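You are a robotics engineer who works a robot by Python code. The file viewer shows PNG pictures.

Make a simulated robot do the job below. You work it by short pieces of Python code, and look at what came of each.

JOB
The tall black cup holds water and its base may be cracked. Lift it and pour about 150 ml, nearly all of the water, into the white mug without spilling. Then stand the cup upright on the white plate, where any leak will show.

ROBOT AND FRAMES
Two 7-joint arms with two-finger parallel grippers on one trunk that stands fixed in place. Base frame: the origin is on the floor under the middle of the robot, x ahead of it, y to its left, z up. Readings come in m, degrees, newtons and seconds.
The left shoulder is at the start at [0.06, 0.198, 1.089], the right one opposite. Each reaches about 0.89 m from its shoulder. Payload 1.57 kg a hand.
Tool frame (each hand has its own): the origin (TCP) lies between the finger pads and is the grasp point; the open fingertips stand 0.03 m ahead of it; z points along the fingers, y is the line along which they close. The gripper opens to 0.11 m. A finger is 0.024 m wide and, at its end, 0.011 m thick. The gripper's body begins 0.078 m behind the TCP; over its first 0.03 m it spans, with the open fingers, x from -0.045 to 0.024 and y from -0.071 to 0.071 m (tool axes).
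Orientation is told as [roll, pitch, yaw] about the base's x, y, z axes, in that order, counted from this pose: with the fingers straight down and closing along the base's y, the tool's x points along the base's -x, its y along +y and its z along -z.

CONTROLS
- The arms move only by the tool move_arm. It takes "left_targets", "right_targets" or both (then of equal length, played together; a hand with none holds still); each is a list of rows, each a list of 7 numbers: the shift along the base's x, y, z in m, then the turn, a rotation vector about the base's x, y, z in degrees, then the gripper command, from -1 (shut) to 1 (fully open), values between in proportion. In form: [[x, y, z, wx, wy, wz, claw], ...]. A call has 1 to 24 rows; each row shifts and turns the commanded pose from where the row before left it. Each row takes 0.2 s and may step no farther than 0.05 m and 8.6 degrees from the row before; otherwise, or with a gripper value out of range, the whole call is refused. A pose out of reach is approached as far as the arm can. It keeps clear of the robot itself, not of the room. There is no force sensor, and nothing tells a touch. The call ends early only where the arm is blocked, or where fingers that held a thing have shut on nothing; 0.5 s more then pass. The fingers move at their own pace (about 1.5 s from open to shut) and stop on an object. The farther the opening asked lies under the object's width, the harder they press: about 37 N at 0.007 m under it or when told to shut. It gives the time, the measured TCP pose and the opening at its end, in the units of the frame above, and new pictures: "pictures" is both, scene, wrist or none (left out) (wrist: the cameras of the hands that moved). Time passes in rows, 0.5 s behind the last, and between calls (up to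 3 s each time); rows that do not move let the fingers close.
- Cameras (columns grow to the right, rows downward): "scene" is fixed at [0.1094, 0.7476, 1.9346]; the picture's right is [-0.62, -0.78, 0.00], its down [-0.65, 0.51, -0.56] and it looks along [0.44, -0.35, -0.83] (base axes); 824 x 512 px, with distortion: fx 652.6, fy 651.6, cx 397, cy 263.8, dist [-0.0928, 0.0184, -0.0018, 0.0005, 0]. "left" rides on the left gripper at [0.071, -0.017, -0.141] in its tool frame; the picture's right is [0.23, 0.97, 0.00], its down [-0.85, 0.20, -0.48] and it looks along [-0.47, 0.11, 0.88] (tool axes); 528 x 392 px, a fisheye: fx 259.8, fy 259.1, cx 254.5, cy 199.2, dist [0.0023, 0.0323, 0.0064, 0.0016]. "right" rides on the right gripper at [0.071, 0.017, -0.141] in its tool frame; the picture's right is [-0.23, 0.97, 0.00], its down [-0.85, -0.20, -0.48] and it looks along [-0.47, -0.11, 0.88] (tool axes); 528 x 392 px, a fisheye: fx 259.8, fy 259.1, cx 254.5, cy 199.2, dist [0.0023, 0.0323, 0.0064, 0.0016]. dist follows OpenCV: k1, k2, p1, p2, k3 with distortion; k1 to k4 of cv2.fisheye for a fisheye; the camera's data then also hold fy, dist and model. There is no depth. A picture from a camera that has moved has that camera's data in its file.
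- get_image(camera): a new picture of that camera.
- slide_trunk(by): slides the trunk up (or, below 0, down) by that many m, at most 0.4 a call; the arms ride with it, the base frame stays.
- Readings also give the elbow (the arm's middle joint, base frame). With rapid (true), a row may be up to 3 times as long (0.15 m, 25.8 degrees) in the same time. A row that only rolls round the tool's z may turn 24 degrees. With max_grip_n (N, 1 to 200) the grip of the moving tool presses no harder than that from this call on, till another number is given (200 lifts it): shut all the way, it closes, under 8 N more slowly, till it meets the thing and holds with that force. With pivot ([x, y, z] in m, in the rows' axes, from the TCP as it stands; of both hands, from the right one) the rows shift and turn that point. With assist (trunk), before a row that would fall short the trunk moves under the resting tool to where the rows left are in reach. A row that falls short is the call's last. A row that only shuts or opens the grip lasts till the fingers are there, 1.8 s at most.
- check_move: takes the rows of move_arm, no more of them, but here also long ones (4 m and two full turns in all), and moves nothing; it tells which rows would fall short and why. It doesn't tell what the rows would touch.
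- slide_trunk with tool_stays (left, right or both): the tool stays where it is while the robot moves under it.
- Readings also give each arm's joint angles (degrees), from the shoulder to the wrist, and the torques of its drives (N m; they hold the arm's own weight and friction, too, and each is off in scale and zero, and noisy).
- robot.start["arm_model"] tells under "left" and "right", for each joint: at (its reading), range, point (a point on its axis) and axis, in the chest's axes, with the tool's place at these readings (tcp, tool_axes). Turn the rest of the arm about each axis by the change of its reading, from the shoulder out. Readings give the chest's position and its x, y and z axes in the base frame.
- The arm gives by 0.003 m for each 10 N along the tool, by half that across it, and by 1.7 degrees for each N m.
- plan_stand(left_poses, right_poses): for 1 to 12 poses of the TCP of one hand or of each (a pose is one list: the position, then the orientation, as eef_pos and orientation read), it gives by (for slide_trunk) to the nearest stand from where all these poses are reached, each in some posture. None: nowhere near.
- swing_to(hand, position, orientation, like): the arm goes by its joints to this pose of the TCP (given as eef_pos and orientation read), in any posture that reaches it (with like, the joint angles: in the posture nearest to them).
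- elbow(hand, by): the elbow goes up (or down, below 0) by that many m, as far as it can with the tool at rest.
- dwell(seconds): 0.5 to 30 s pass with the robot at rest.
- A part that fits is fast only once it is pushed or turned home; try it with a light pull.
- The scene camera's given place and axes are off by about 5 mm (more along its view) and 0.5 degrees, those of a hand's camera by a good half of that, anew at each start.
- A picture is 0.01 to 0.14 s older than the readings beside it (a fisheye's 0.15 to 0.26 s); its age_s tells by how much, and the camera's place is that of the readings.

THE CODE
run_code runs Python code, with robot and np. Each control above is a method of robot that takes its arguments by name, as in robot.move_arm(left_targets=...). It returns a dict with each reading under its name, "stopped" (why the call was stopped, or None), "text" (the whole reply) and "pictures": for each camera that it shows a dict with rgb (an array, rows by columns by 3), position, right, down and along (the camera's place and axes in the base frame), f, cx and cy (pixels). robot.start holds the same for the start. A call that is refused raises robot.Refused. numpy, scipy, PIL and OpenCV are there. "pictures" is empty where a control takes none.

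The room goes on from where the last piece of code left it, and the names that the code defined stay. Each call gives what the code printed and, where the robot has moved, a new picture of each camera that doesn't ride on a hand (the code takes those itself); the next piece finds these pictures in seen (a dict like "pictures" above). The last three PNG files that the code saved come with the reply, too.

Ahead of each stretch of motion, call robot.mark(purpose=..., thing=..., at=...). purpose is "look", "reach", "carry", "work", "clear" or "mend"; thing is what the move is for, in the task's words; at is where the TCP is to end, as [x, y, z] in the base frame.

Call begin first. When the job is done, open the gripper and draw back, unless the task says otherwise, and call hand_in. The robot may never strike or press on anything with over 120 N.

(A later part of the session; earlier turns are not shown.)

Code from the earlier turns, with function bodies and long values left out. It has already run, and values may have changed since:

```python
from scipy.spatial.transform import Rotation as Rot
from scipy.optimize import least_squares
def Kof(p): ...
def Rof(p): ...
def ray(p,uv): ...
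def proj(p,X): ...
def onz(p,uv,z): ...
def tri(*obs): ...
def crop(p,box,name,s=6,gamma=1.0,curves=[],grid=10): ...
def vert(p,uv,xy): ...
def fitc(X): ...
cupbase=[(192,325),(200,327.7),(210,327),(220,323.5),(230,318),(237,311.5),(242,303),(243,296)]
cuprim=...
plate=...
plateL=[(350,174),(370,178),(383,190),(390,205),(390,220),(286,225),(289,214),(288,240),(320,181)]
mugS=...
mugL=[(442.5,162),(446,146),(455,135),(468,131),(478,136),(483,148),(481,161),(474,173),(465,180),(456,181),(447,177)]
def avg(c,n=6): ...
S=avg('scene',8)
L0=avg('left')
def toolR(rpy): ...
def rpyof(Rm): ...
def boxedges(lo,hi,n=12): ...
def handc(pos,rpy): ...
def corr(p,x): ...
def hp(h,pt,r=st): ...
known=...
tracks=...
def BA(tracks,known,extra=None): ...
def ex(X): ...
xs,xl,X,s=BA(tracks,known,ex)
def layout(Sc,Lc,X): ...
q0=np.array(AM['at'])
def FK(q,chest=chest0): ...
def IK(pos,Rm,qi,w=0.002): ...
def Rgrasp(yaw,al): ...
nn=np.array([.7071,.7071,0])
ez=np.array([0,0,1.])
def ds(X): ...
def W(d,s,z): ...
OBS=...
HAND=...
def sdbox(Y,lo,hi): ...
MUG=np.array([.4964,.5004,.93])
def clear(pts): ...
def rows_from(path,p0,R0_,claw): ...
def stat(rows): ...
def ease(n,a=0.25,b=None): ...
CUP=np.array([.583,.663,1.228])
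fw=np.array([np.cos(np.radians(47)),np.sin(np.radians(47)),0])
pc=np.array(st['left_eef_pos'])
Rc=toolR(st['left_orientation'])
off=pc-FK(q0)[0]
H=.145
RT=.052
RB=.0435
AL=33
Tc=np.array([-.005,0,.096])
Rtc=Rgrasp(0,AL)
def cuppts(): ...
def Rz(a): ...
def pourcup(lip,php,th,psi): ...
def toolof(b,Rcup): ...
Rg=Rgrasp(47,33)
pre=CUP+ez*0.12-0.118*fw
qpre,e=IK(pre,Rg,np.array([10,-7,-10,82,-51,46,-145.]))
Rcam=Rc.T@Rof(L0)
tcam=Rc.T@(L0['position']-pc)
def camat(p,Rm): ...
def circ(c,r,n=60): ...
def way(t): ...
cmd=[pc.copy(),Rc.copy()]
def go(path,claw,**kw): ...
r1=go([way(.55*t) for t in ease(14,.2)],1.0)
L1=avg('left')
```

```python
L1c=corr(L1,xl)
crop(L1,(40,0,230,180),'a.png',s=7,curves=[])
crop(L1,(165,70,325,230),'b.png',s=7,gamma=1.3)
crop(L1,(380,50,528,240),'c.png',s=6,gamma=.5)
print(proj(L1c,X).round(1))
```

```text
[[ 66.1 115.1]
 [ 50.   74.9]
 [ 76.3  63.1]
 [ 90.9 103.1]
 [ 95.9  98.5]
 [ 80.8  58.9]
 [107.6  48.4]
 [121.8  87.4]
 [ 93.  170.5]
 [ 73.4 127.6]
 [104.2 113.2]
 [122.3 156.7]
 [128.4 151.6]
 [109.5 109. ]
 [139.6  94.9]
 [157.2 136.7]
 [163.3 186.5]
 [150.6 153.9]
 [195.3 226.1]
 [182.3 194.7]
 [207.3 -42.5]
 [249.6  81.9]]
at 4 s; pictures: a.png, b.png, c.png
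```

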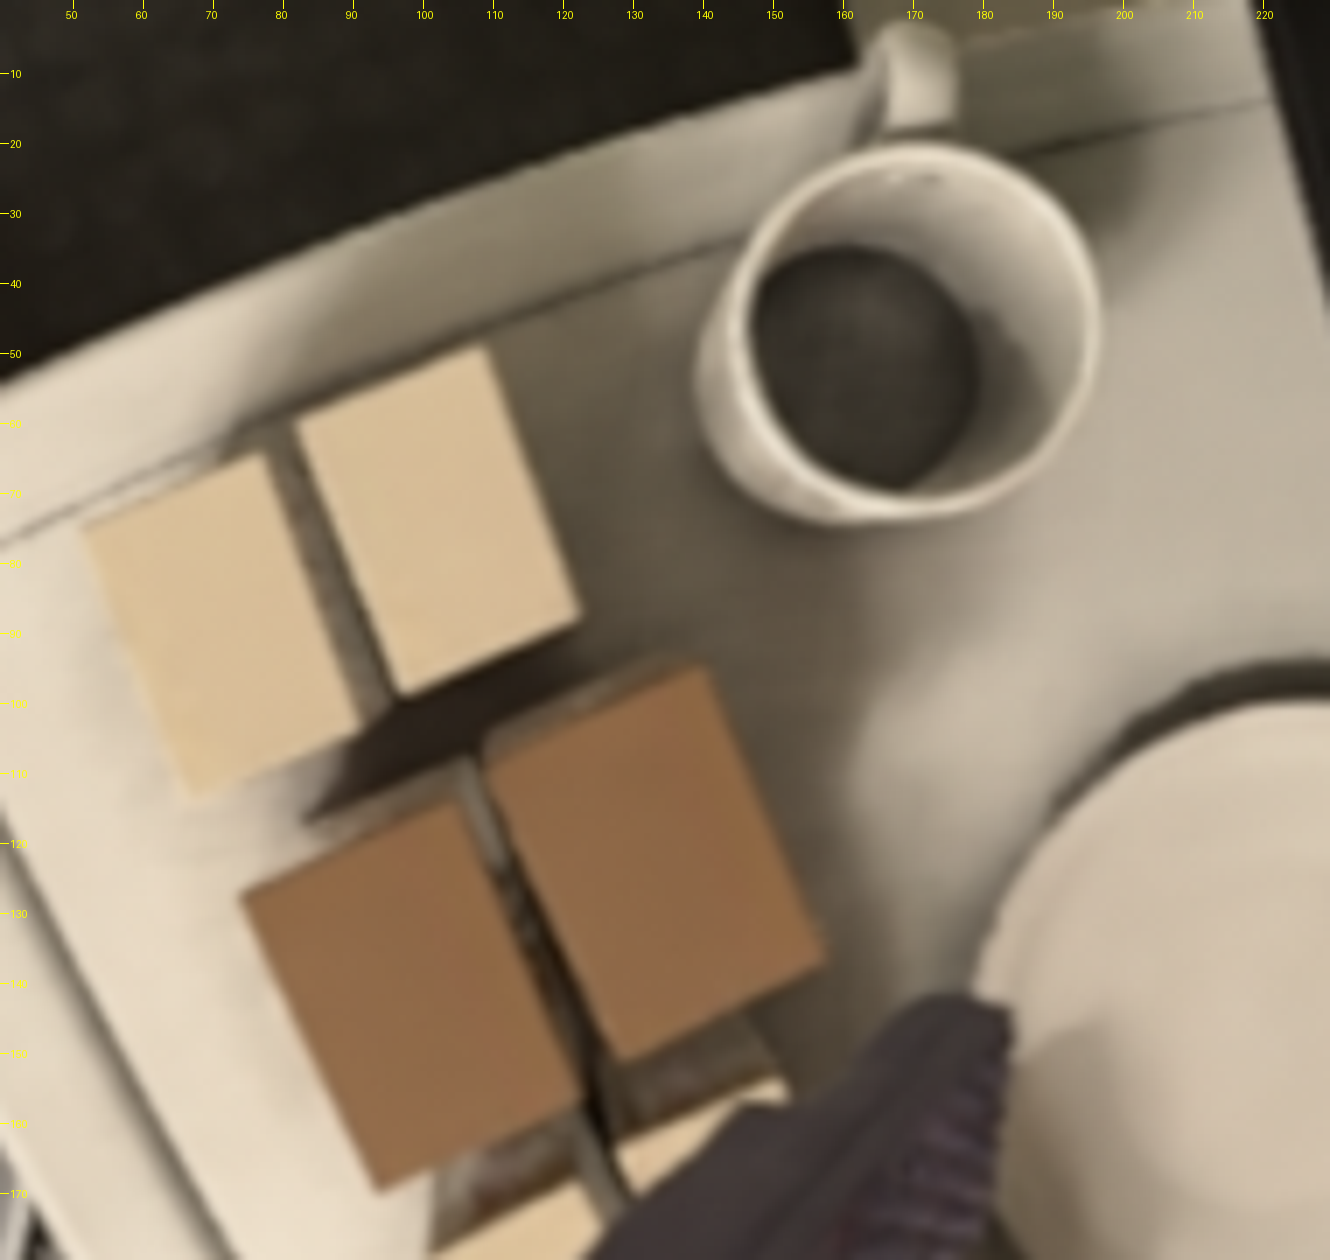

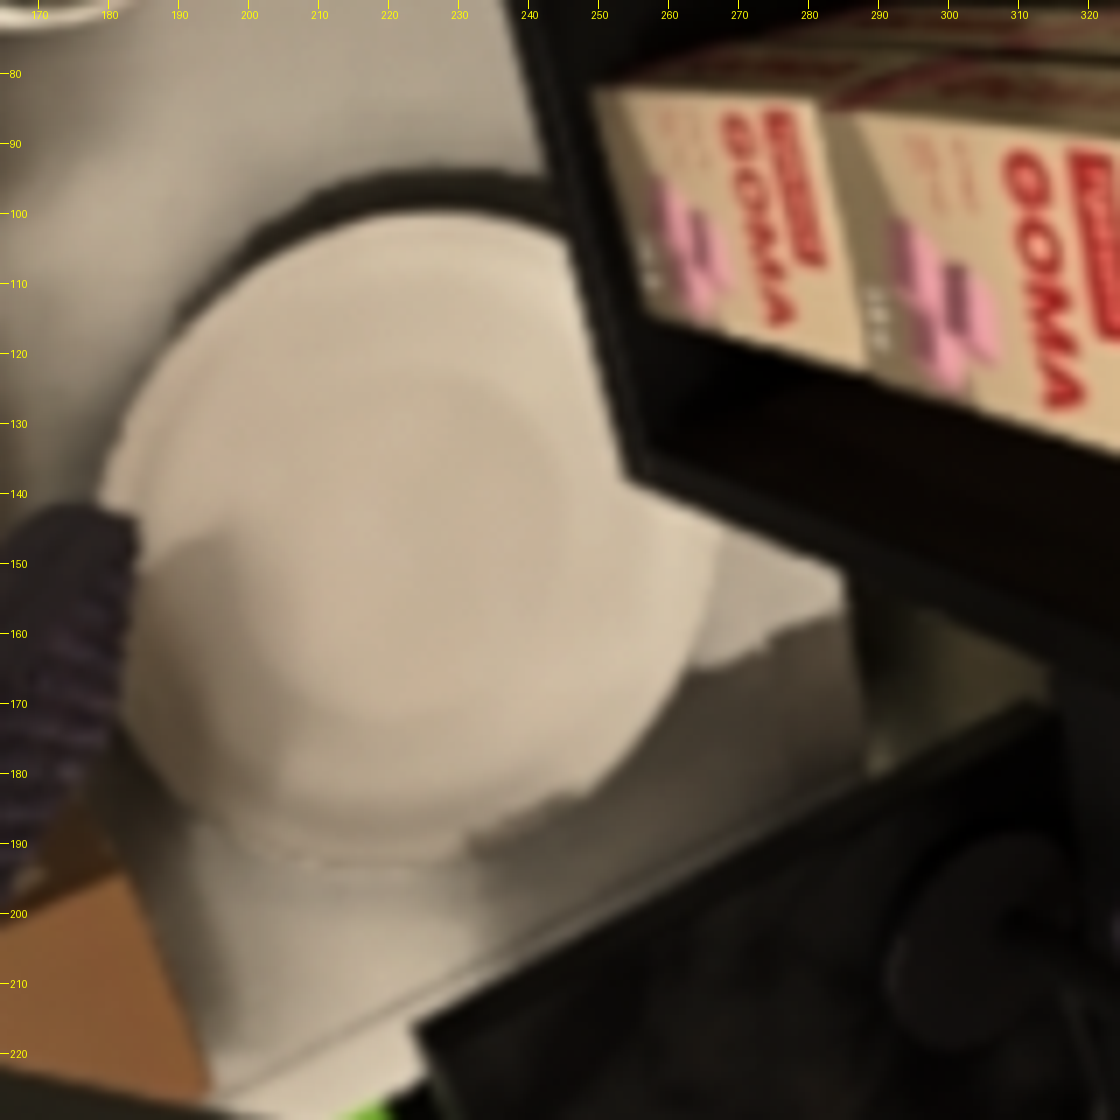

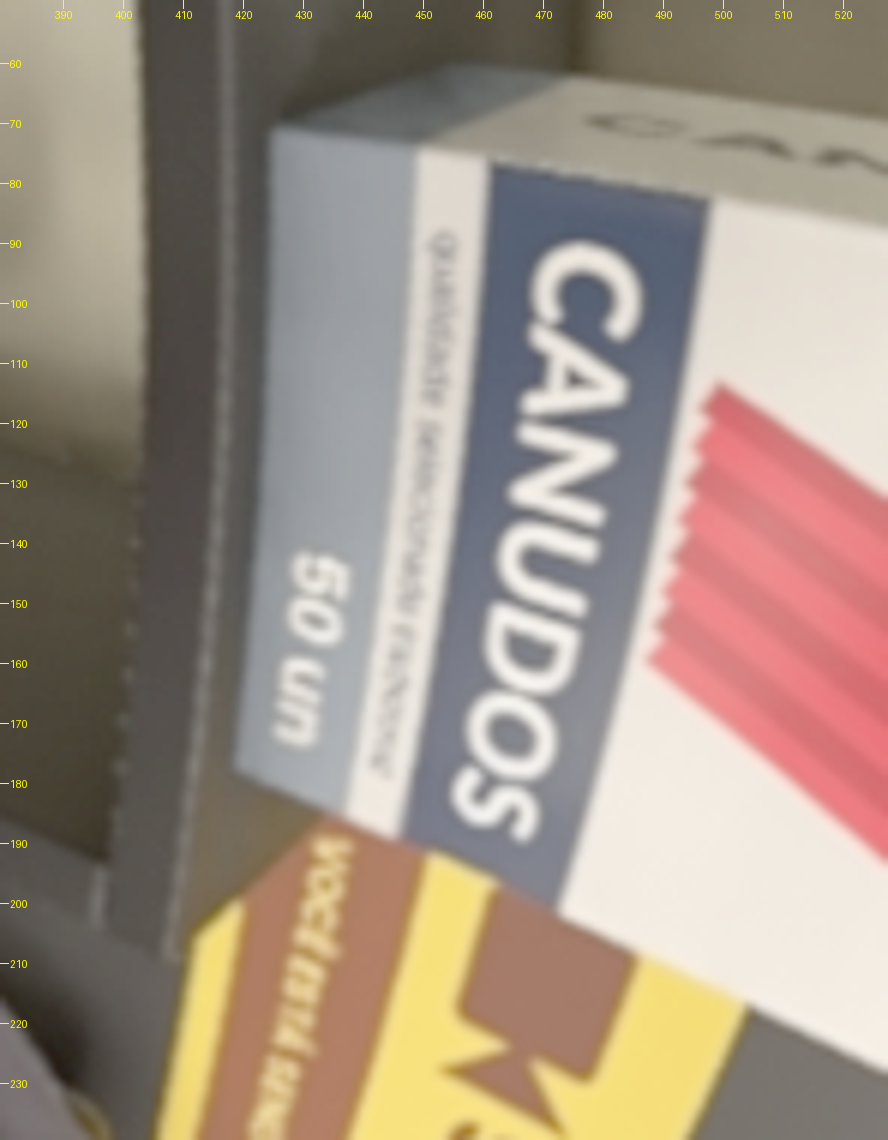

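```python
obs1={0:(67,113.7),1:(51,75),2:(77.3,64),3:(91.5,103),4:(97,99),5:(81.5,59.7),6:(108.7,48.8),7:(122.5,87.5),8:(93.5,170),9:(73.7,127.5),10:(104.3,113.3),11:(122.7,156),12:(128.5,151.5),13:(109,109),14:(139.7,94.3),15:(157.5,136.5),18:(195,225.5),19:(182.3,194),21:(249,82)}
for k,uv in obs1.items(): tracks[k].append(('L',L1,uv))
tracks+=[[('S',S,(324,276)),('L',L1,(253.7,138))],[('S',S,(282,228)),('L',L1,(424.5,70.7))],[('S',S,(295.5,173)),('L',L1,(418.3,177.5))],[('S',S,(307,157)),('L',L1,(407.5,209))]]
xs,xl,X,s=BA(tracks,known,ex);print(xs[:3],np.degrees(xs[3:]),xl[:3],np.degrees(xl[3:]),np.sqrt((s.fun**2).mean()));print(ds(X[20:]))
Sc=corr(S,xs);Lc=corr(L0,xl);L1c=corr(L1,xl);layout(Sc,Lc,X)
path=[way(.55+.45*t) for t in ease(12,.2)]
print(min((clear(HAND@Rm.T+p) for p,Rm in path),key=lambda c:c[1]))
r2=go(path,1.0)
L2=avg('left');S2=avg('scene')
L2c=corr(L2,xl)
crop(L2,(100,0,440,280),'a.png',s=4,grid=10,gamma=.6,curves=[circ(CUP,RB),circ(CUP+H*ez,RT)])
```

```text
[-0.      0.0053  0.0044] [-0.03    0.5519 -0.5872] [-0.0018 -0.      0.0016] [ 0.0812 -0.3539 -0.0378] 0.4288502059978996
[[ 0.8026  0.1312  0.9141]
 [ 0.8135 -0.088   0.9265]
 [ 0.8057 -0.1946  0.9044]
 [ 0.8133 -0.0611  1.2237]
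 [ 0.8159 -0.1614  1.223 ]
 [ 0.8064 -0.1957  1.2209]]
top [0.4751 0.6615 1.2242]
backnear [0.578  0.7665 1.2242]
frontfar [0.7068 0.4321 1.2242]
can1 [0.6182 0.532  1.2242]
can2 [0.6669 0.5849 1.2242]
can3 [0.6911 0.4633 1.2242]
bottom back [0.5785 0.7667 0.9141] far [0.7007 0.4353 0.9141]
box bottom [0.3566 0.3979 0.8336] [0.4165 0.46   0.8276] [0.4604 0.2921 0.8371] [0.396  0.354  0.8374]
cup base (array([0.5825, 0.6648]), np.float64(0.043625870003889476))
0.14 (array([0.5871, 0.663 ]), np.float64(0.05257886172007664))
0.15 (array([0.5786, 0.6646]), np.float64(0.051646198080628376))
plate 0.85 (array([0.6955, 0.3878]), np.float64(0.10022208538520523)) (array([0.6938, 0.3892]), np.float64(0.10014503427097156))
plate 0.86 (array([0.69  , 0.3911]), np.float64(0.09929233587950641)) (array([0.6881, 0.3836]), np.float64(0.09747250634931787))
plate 0.87 (array([0.6846, 0.3945]), np.float64(0.09836258637381114)) (array([0.6824, 0.3781]), np.float64(0.09479997842767147))
mug 0.92 (array([0.4991, 0.4985]), np.float64(0.04024978782506597)) (array([0.4968, 0.5094]), np.float64(0.042179136958993044))
mug 0.93 (array([0.4952, 0.501 ]), np.float64(0.03985046344783542)) (array([0.4962, 0.4986]), np.float64(0.04079494485660082))
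mug 0.94 (array([0.4913, 0.5035]), np.float64(0.03945113907060348)) (array([0.4956, 0.4878]), np.float64(0.03941075275420611))
('canudos', 0.033)
rows 12 max step 0.027 max turn 7.54
{'stopped': None, 'clock': 6.9, 'left_eef_pos': [0.5033, 0.5775, 1.3482], 'left_orientation': [0.4, 56.9, -132.8], 'left_finger_gap': 0.1099, 'left_joint angles': [-17.0, -6.7, -27.6, 77.8, -54.3, 54.2, -143.2], 'left_joint torques': [-2.38, -4.08, 3.79, -7.45, -0.68, -1.0, 0.02], 'left_elbow': [0.0618, 0.3215, 1.3732], 'chest position': [0.0023, 0.0014, 1.0888]}
cmd [0.5025 0.5767 1.348 ] [   0.0001   57.0002 -133.    ]
at 7 s; pictures: scene, a.png
```

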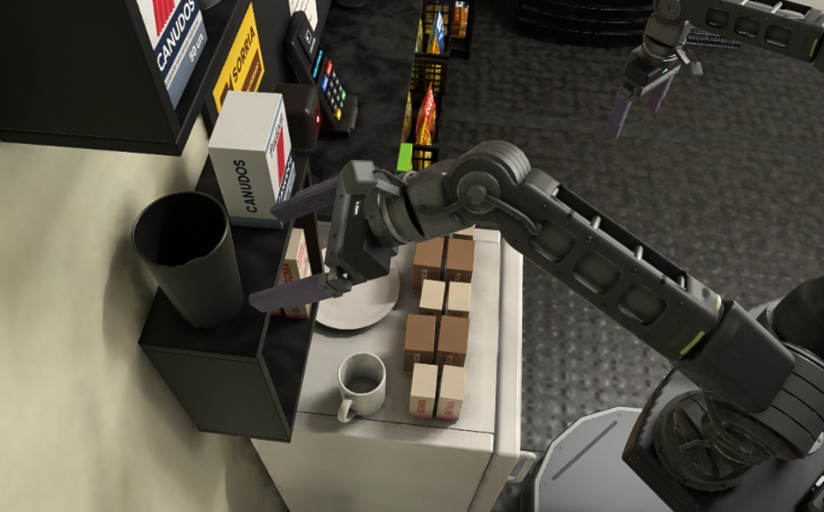

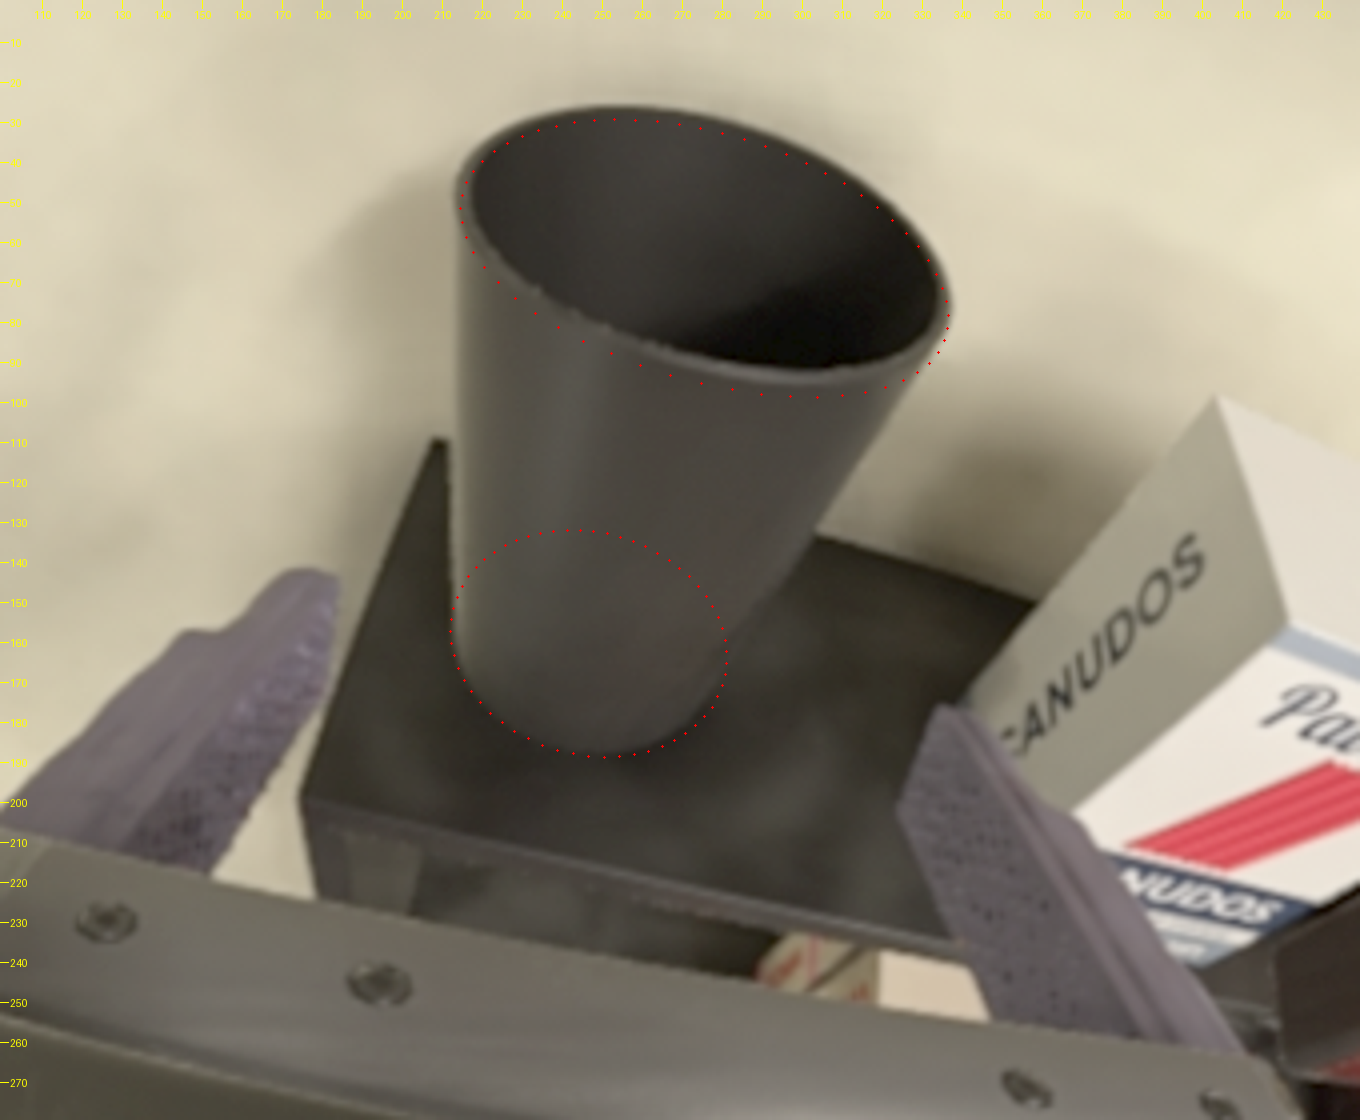

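```python
tracks+=[[('S',S,(255.5,356.5)),('L',L2,(174.3,198.5))],[('S',S,(138,343)),('L',L2,(207.5,108.3))],[('S',S,(208,146.5)),('L',L2,(403.5,98))],[('S',S,(264.5,151)),('L',L2,(421.5,155.3))]]
def ex2(X):
    g=X[[23,24,25,26,27],2]
    return np.r_[ex(X),(g-g.mean())/.0005,(X[20,:2]-X[26,:2])/.0005,(X[22,:2]-X[25,:2])/.0005,(X[23,:2]-X[29,:2])/.0005,(X[20,2]-X[22,2])/.0005]
xs,xl,X,s=BA(tracks,known,ex2);print(xs[:3],np.degrees(xs[3:]),xl[:3],np.degrees(xl[3:]),np.sqrt((s.fun**2).mean()));print(ds(X[20:]))
Sc=corr(S,xs);Lc=corr(L0,xl);L1c=corr(L1,xl);L2c=corr(L2,xl);layout(Sc,Lc,X)
def fitcirc(obs,c0,r0):
    def f(x):
        out=[]
        for p,uv in obs:
            c=proj(p,circ(x[:3],x[3],1500));uv=np.array(uv);ctr=c.mean(0)
            D=np.linalg.norm(uv[:,None]-c[None],axis=2);i=D.argmin(1);t=c[(i+1)%1500]-c[i-1];n_=np.c_[t[:,1],-t[:,0]]/np.linalg.norm(t,axis=1)[:,None]
            out.append(((uv-c[i])*n_).sum(1))
        return np.concatenate(out)
    s=least_squares(f,np.r_[c0,r0],diff_step=1e-5);return s.x,np.sqrt((s.fun**2).mean())
rim2=[(213,48.3),(217,37),(234.5,28),(254.5,25.8),(279.5,29.3),(304.5,39.5),(324.5,54),(335.8,68.3),(337.8,77),(299.5,95.5),(274.5,91),(320,93.5)]
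print('rim',fitcirc([(Sc,cuprim),(L2c,rim2)],CUP+H*ez,RT))
base2=[(214,162),(219,174),(230,183),(245,187),(258,186),(270,180),(277,171)]
print('base',fitcirc([(Sc,cupbase),(L2c,base2)],CUP,RB))
mug1=[(143.5,46),(147,33),(156,23.5),(170,19.7),(184,23),(193,32),(196.8,45),(193,59),(183,70),(169,73.8),(156,70),(147,60)]
print('mug',fitcirc([(Sc,mugS),(Lc,mugL),(L1c,mug1)],MUG,.04))
plate1=[(245,103.5),(226,99.3),(210,102),(197,109.5),(186,122),(178.8,139),(183,173),(193,185),(215,193),(248,183),(258,172.5),(264,161),(267,147)]
print('plate',fitcirc([(Sc,plate),(Lc,plateL),(L1c,plate1)],[.695,.388,.85],.1))
def stretch(p,box,lo,hi):
    q=dict(p);g=p['rgb'].astype(float).mean(2);q['rgb']=np.repeat((np.clip((g-lo)/(hi-lo),0,1)*255).astype(np.uint8)[...,None],3,2);return q
crop(stretch(L1c,None,170,215),(170,90,280,200),'a.png',s=8,curves=[circ([.695,.388,.84],.05)])
crop(stretch(Sc,None,150,200),(305,235,410,340),'b.png',s=8,curves=[circ([.695,.388,.84],.05)])
crop(corr(S2,xs),(230,130,540,330),'c.png',s=5,gamma=.55,curves=[handc(r2['left_eef_pos'],r2['left_orientation'])])
```

```text
[-0.0016  0.0042  0.0051] [-0.0333  0.6247 -0.3253] [-0.0014 -0.0002  0.0015] [-0.0544 -0.3367  0.1455] 0.5097944069204692
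[[ 0.8052  0.1297  0.9133]
 [ 0.8138 -0.0889  0.9282]
 [ 0.8038 -0.1931  0.9131]
 [ 0.8142 -0.0619  1.224 ]
 [ 0.8157 -0.1621  1.2239]
 [ 0.8038 -0.1934  1.2238]
 [ 0.8053  0.1296  1.224 ]
 [ 0.9529  0.1304  1.2241]
 [ 0.8816 -0.0597  1.3762]
 [ 0.8143 -0.0617  1.3747]]
top [0.4777 0.6611 1.2238]
backnear [0.5813 0.7657 1.2238]
frontfar [0.7085 0.4304 1.2238]
can1 [0.6203 0.5308 1.2238]
can2 [0.6694 0.5836 1.2238]
can3 [0.693  0.4617 1.2238]
bottom back [0.5822 0.7663 0.9133] far [0.7028 0.434  0.9133]
box bottom [0.3578 0.3988 0.8341] [0.4179 0.4607 0.8287] [0.4613 0.2928 0.839 ] [0.3972 0.3549 0.8387]
cup base (array([0.5853, 0.6639]), np.float64(0.04364995650194161))
0.14 (array([0.5898, 0.6619]), np.float64(0.0526653090636191))
0.15 (array([0.5813, 0.6635]), np.float64(0.051731799942396364))
plate 0.85 (array([0.6969, 0.3869]), np.float64(0.10023889016115524)) (array([0.6953, 0.3902]), np.float64(0.10039264235623921))
plate 0.86 (array([0.6915, 0.3902]), np.float64(0.09930902678147337)) (array([0.6895, 0.3846]), np.float64(0.09771298665820782))
plate 0.87 (array([0.686 , 0.3936]), np.float64(0.09837916340178983)) (array([0.6837, 0.3791]), np.float64(0.09503333096017265))
mug 0.92 (array([0.5009, 0.4984]), np.float64(0.040255213196932406)) (array([0.498 , 0.5111]), np.float64(0.042339306147522154))
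mug 0.93 (array([0.497 , 0.5009]), np.float64(0.039855854294839815)) (array([0.4974, 0.5003]), np.float64(0.04094952615061879))
mug 0.94 (array([0.4932, 0.5034]), np.float64(0.03945649539274933)) (array([0.4968, 0.4895]), np.float64(0.039559746153721195))
rim (array([0.5793, 0.6639, 1.3758, 0.0517]), np.float64(0.5558590953592908))
base (array([0.5784, 0.6644, 1.2289, 0.0408]), np.float64(0.5234807415081243))
mug (array([0.4972, 0.5006, 0.9294, 0.0402]), np.float64(0.5143414066887885))
plate (array([0.6934, 0.3888, 0.8537, 0.0997]), np.float64(0.6898272070199911))
at 7 s; pictures: a.png, b.png, c.png
```

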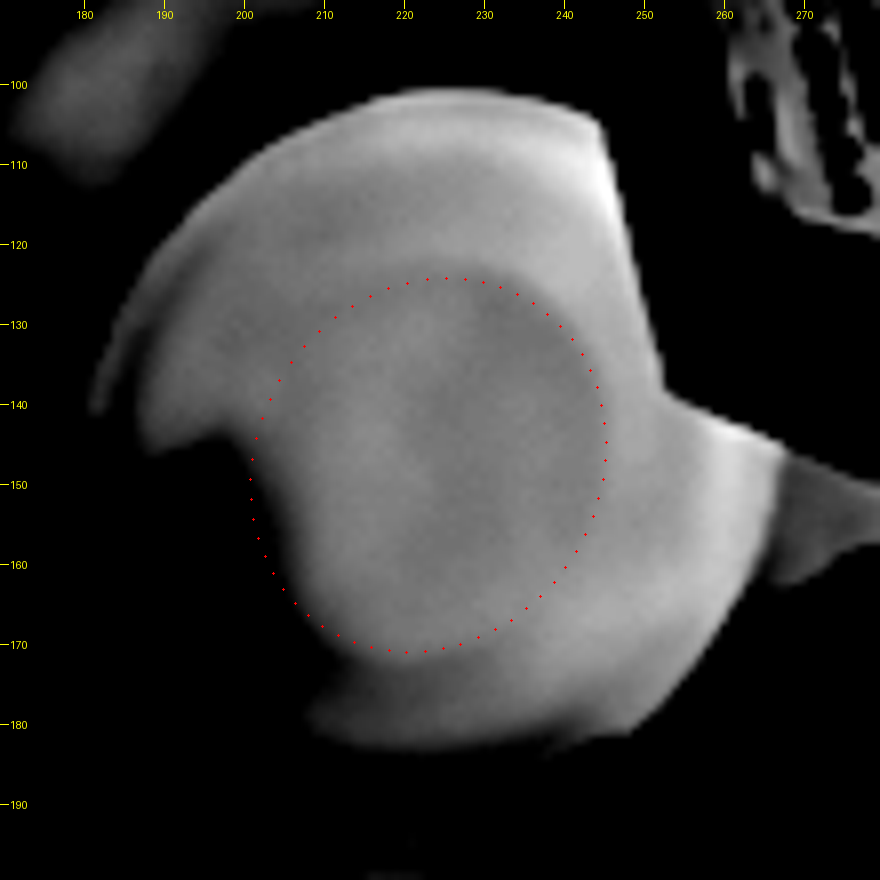

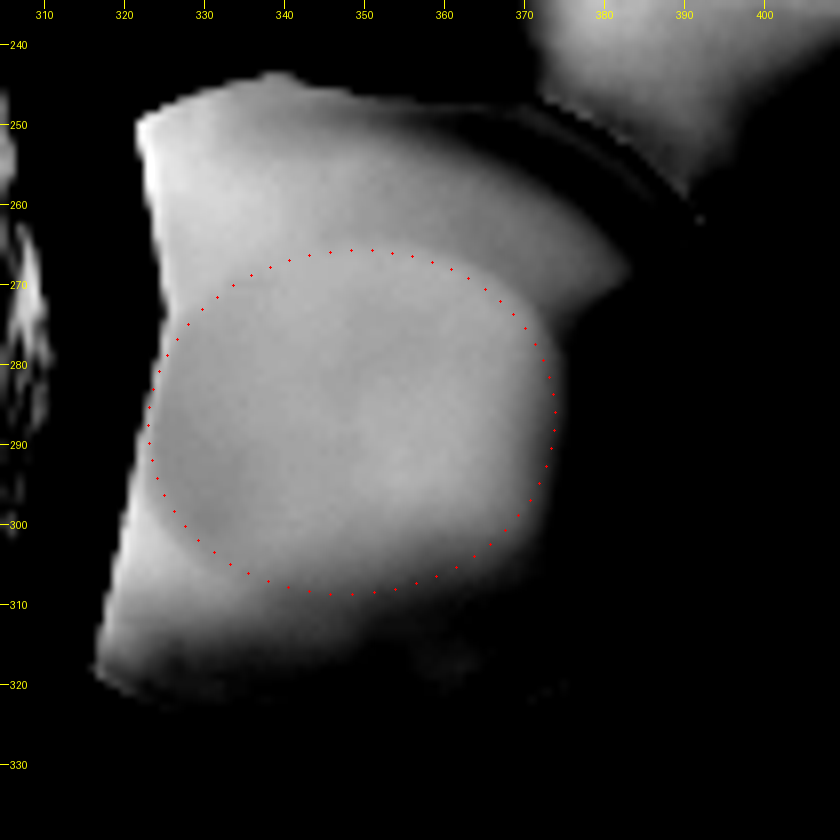

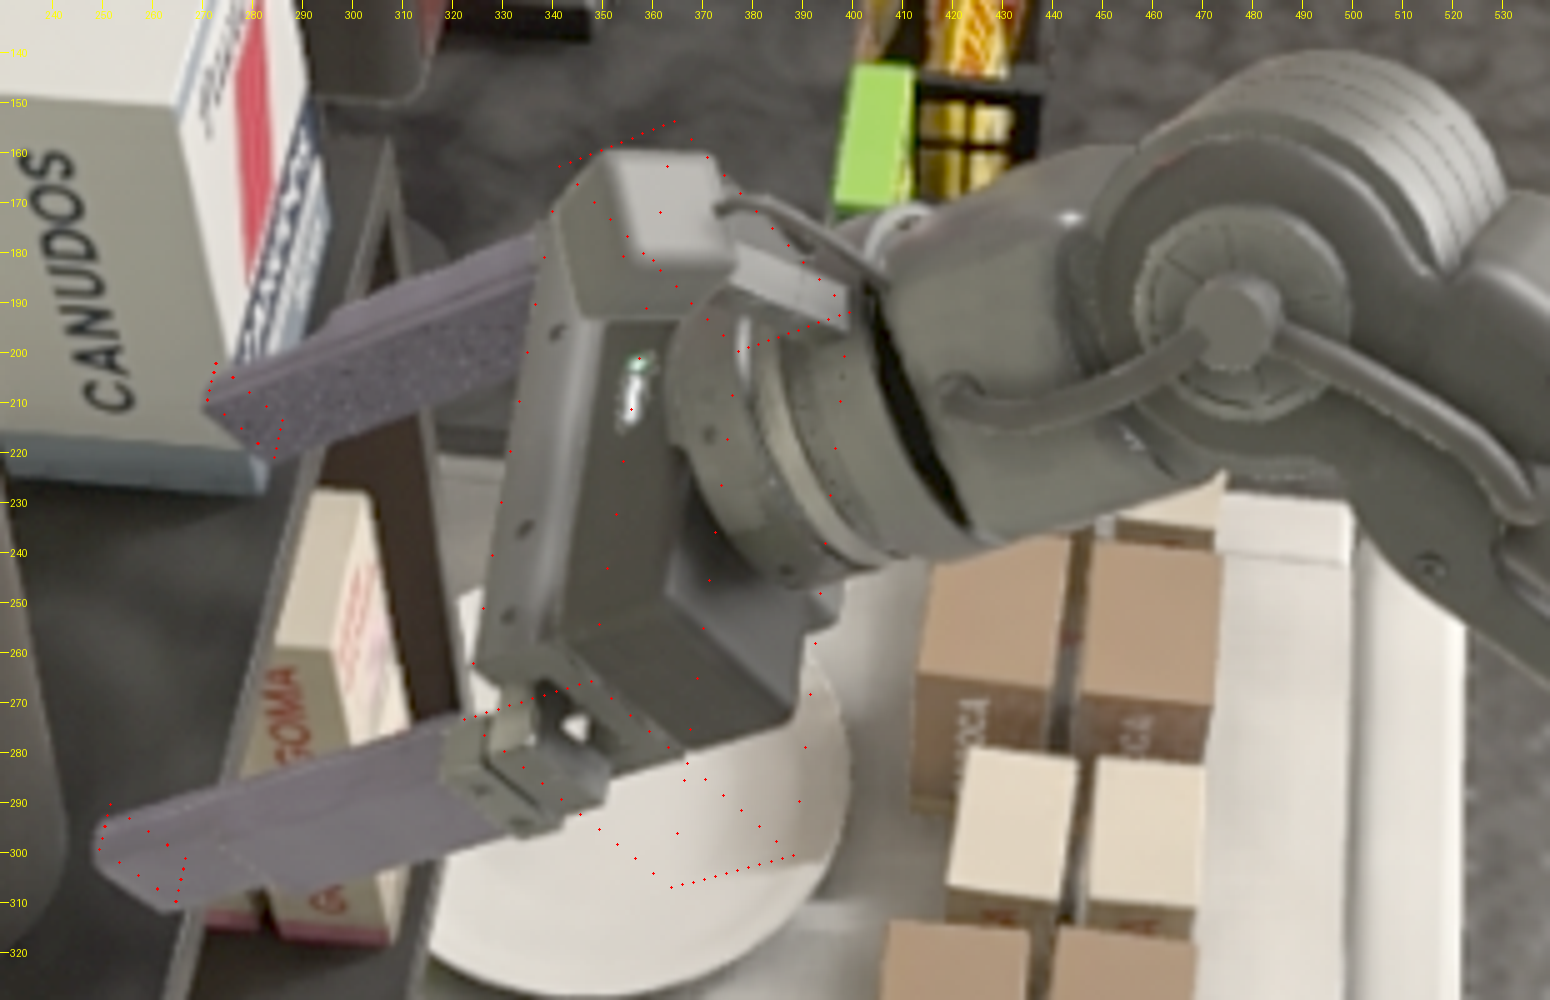

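```python
CUP=np.array([.5790,.6640,1.224]);H=.152;RT=.0517;RB=.0405;MUG=np.array([.4972,.5006,.9294])
OBS['shelf']=([.803,-.194,.913],[.96,.131,1.224]);OBS['canudos']=([.812,-.165,1.224],[.886,-.059,1.376])
g=CUP+ez*.098-.005*fw
lat=np.cross(ez,fw);dlt=g-cmd[0]
path=[(cmd[0]+fw*(dlt@fw)*t+lat*(dlt@lat)*min(1,2*t)+ez*dlt[2]*(1-(1-t)**2),Rg) for t in ease(10,.25,.5)]
print(robot.check_move(left_targets=rows_from(path,cmd[0],cmd[1],1.))['text'])
robot.mark(purpose='reach',thing='tall black cup',at=[float(v) for v in g])
r3=go(path,1.0)
L3=avg('left');S3=avg('scene')
crop(corr(L3,xl),(40,0,500,330),'a.png',s=3,grid=20,gamma=.5,curves=[circ(CUP+H*ez,RT)])
crop(corr(S3,xs),(110,120,380,360),'b.png',s=5,gamma=.55,curves=[circ(CUP+H*ez,RT)])
```

```text
every row is in reach
rows 10 max step 0.0188 max turn 0.0
{'stopped': None, 'clock': 9.2, 'left_eef_pos': [0.5747, 0.6607, 1.3227], 'left_orientation': [-0.5, 56.8, -133.6], 'left_finger_gap': 0.1099, 'left_joint angles': [2.1, 17.3, -33.9, 51.2, -19.6, 47.1, -165.7], 'left_joint torques': [-4.66, -11.97, 0.5, -8.19, -0.33, -1.21, 0.0], 'left_elbow': [0.183, 0.3192, 1.3483], 'chest position': [0.0026, 0.0015, 1.0888]}
cmd [0.5756 0.6603 1.322 ] [   0.   57. -133.]
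at 9 s; pictures: scene, a.png, b.png
```

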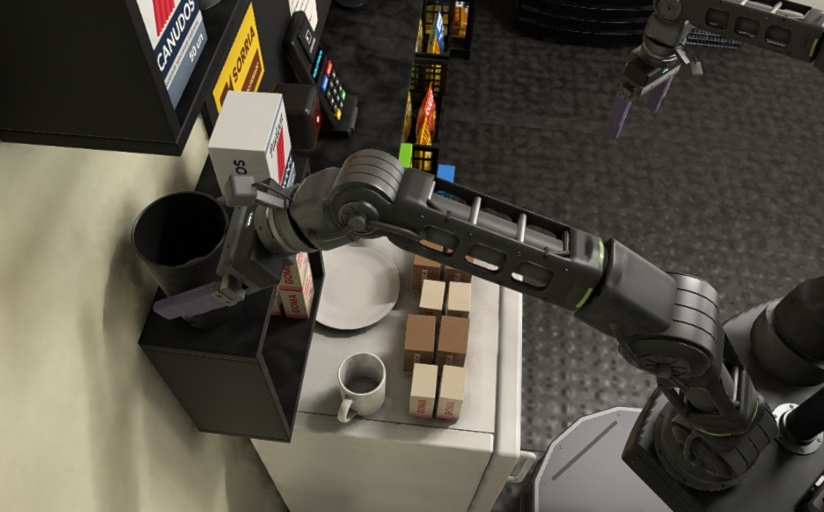

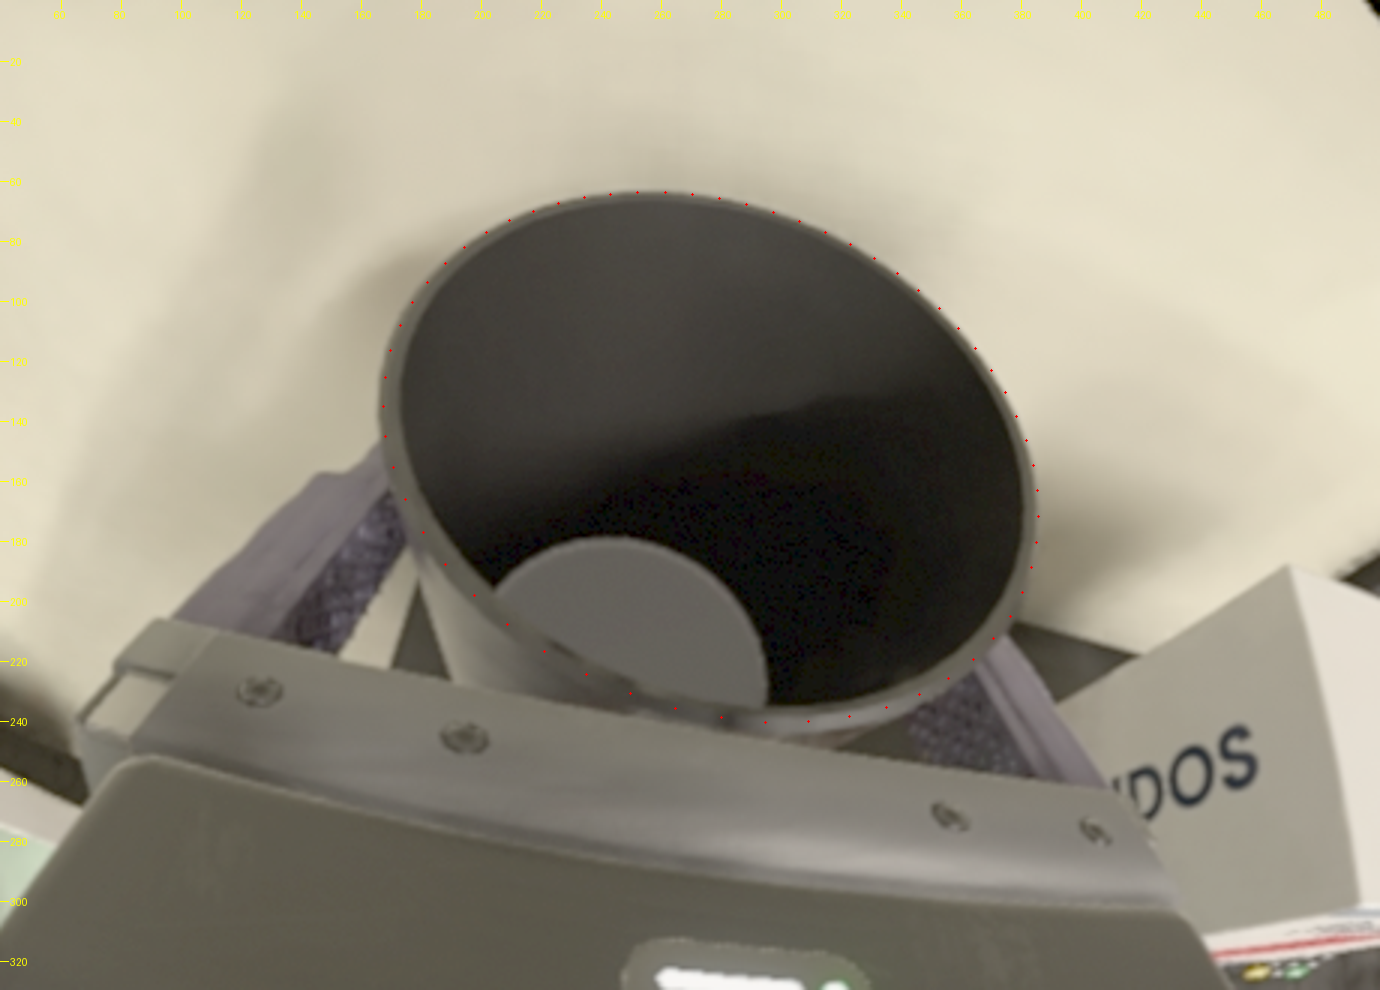

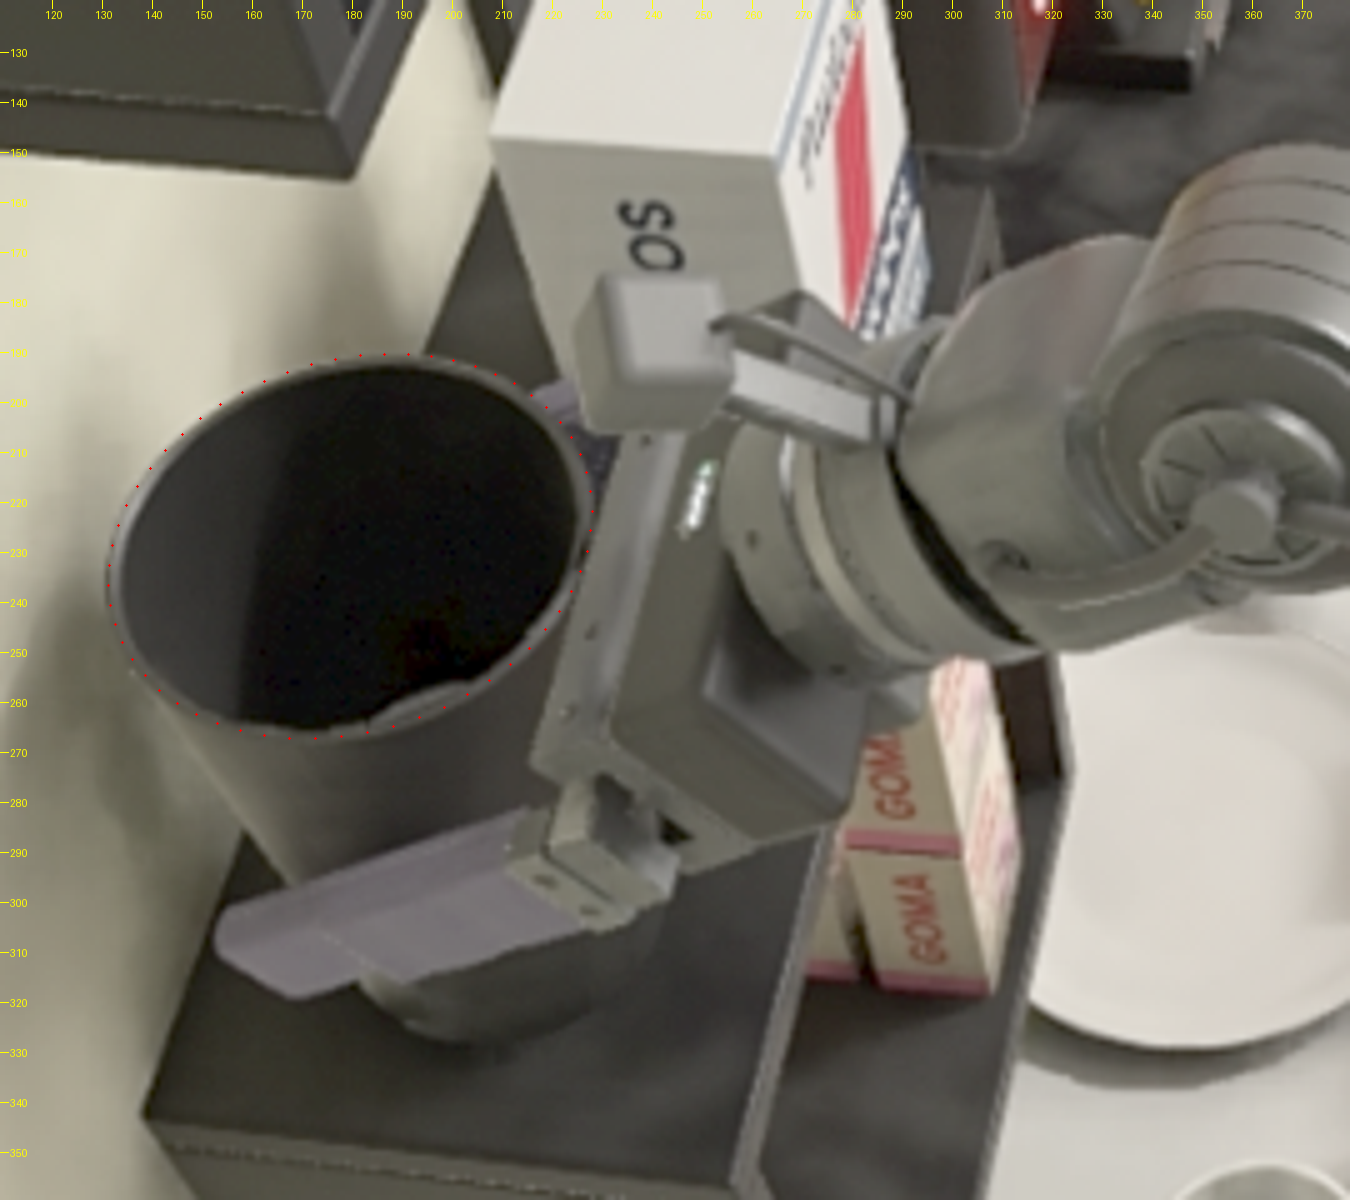

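```python
L3c=corr(L3,xl)
wat=np.array([(497,585),(540,549),(610,535),(680,552),(735,598),(764,660),(768,700)])/3+[39.5,-.5]
for h in [.03,.035,.04,.045,.05]: print(h,fitc(onz(L3c,wat,CUP[2]+h))[:2])
r4=go([(cmd[0],cmd[1])],-1.0,max_grip_n=32)
L4=avg('left');L4c=corr(L4,xl)
crop(L4c,(40,0,500,330),'a.png',s=3,grid=20,gamma=.5,curves=[circ(CUP+H*ez,RT)])
```

```text
0.03 (array([0.5824, 0.6681]), np.float64(0.044042288437069955))
0.035 (array([0.5805, 0.6668]), np.float64(0.04296061430757197))
0.04 (array([0.5787, 0.6655]), np.float64(0.041878940178071734))
0.045 (array([0.5769, 0.6642]), np.float64(0.040797266048579944))
0.05 (array([0.5751, 0.663 ]), np.float64(0.03971559191910358))
rows 1 max step 0.0 max turn 0.0
{'stopped': None, 'clock': 10.4, 'left_eef_pos': [0.5749, 0.6605, 1.3225], 'left_orientation': [-0.5, 56.7, -133.6], 'left_finger_gap': 0.0961, 'left_joint angles': [2.2, 17.4, -33.8, 51.1, -19.5, 47.3, -165.8], 'left_joint torques': [-3.76, -11.93, 1.1, -7.95, -0.08, -1.14, 0.09], 'left_elbow': [0.1781, 0.3183, 1.3454], 'chest position': [0.0027, 0.0015, 1.0888]}
cmd [0.5756 0.6603 1.322 ] [   0.   57. -133.]
at 10 s; pictures: scene, a.png
```

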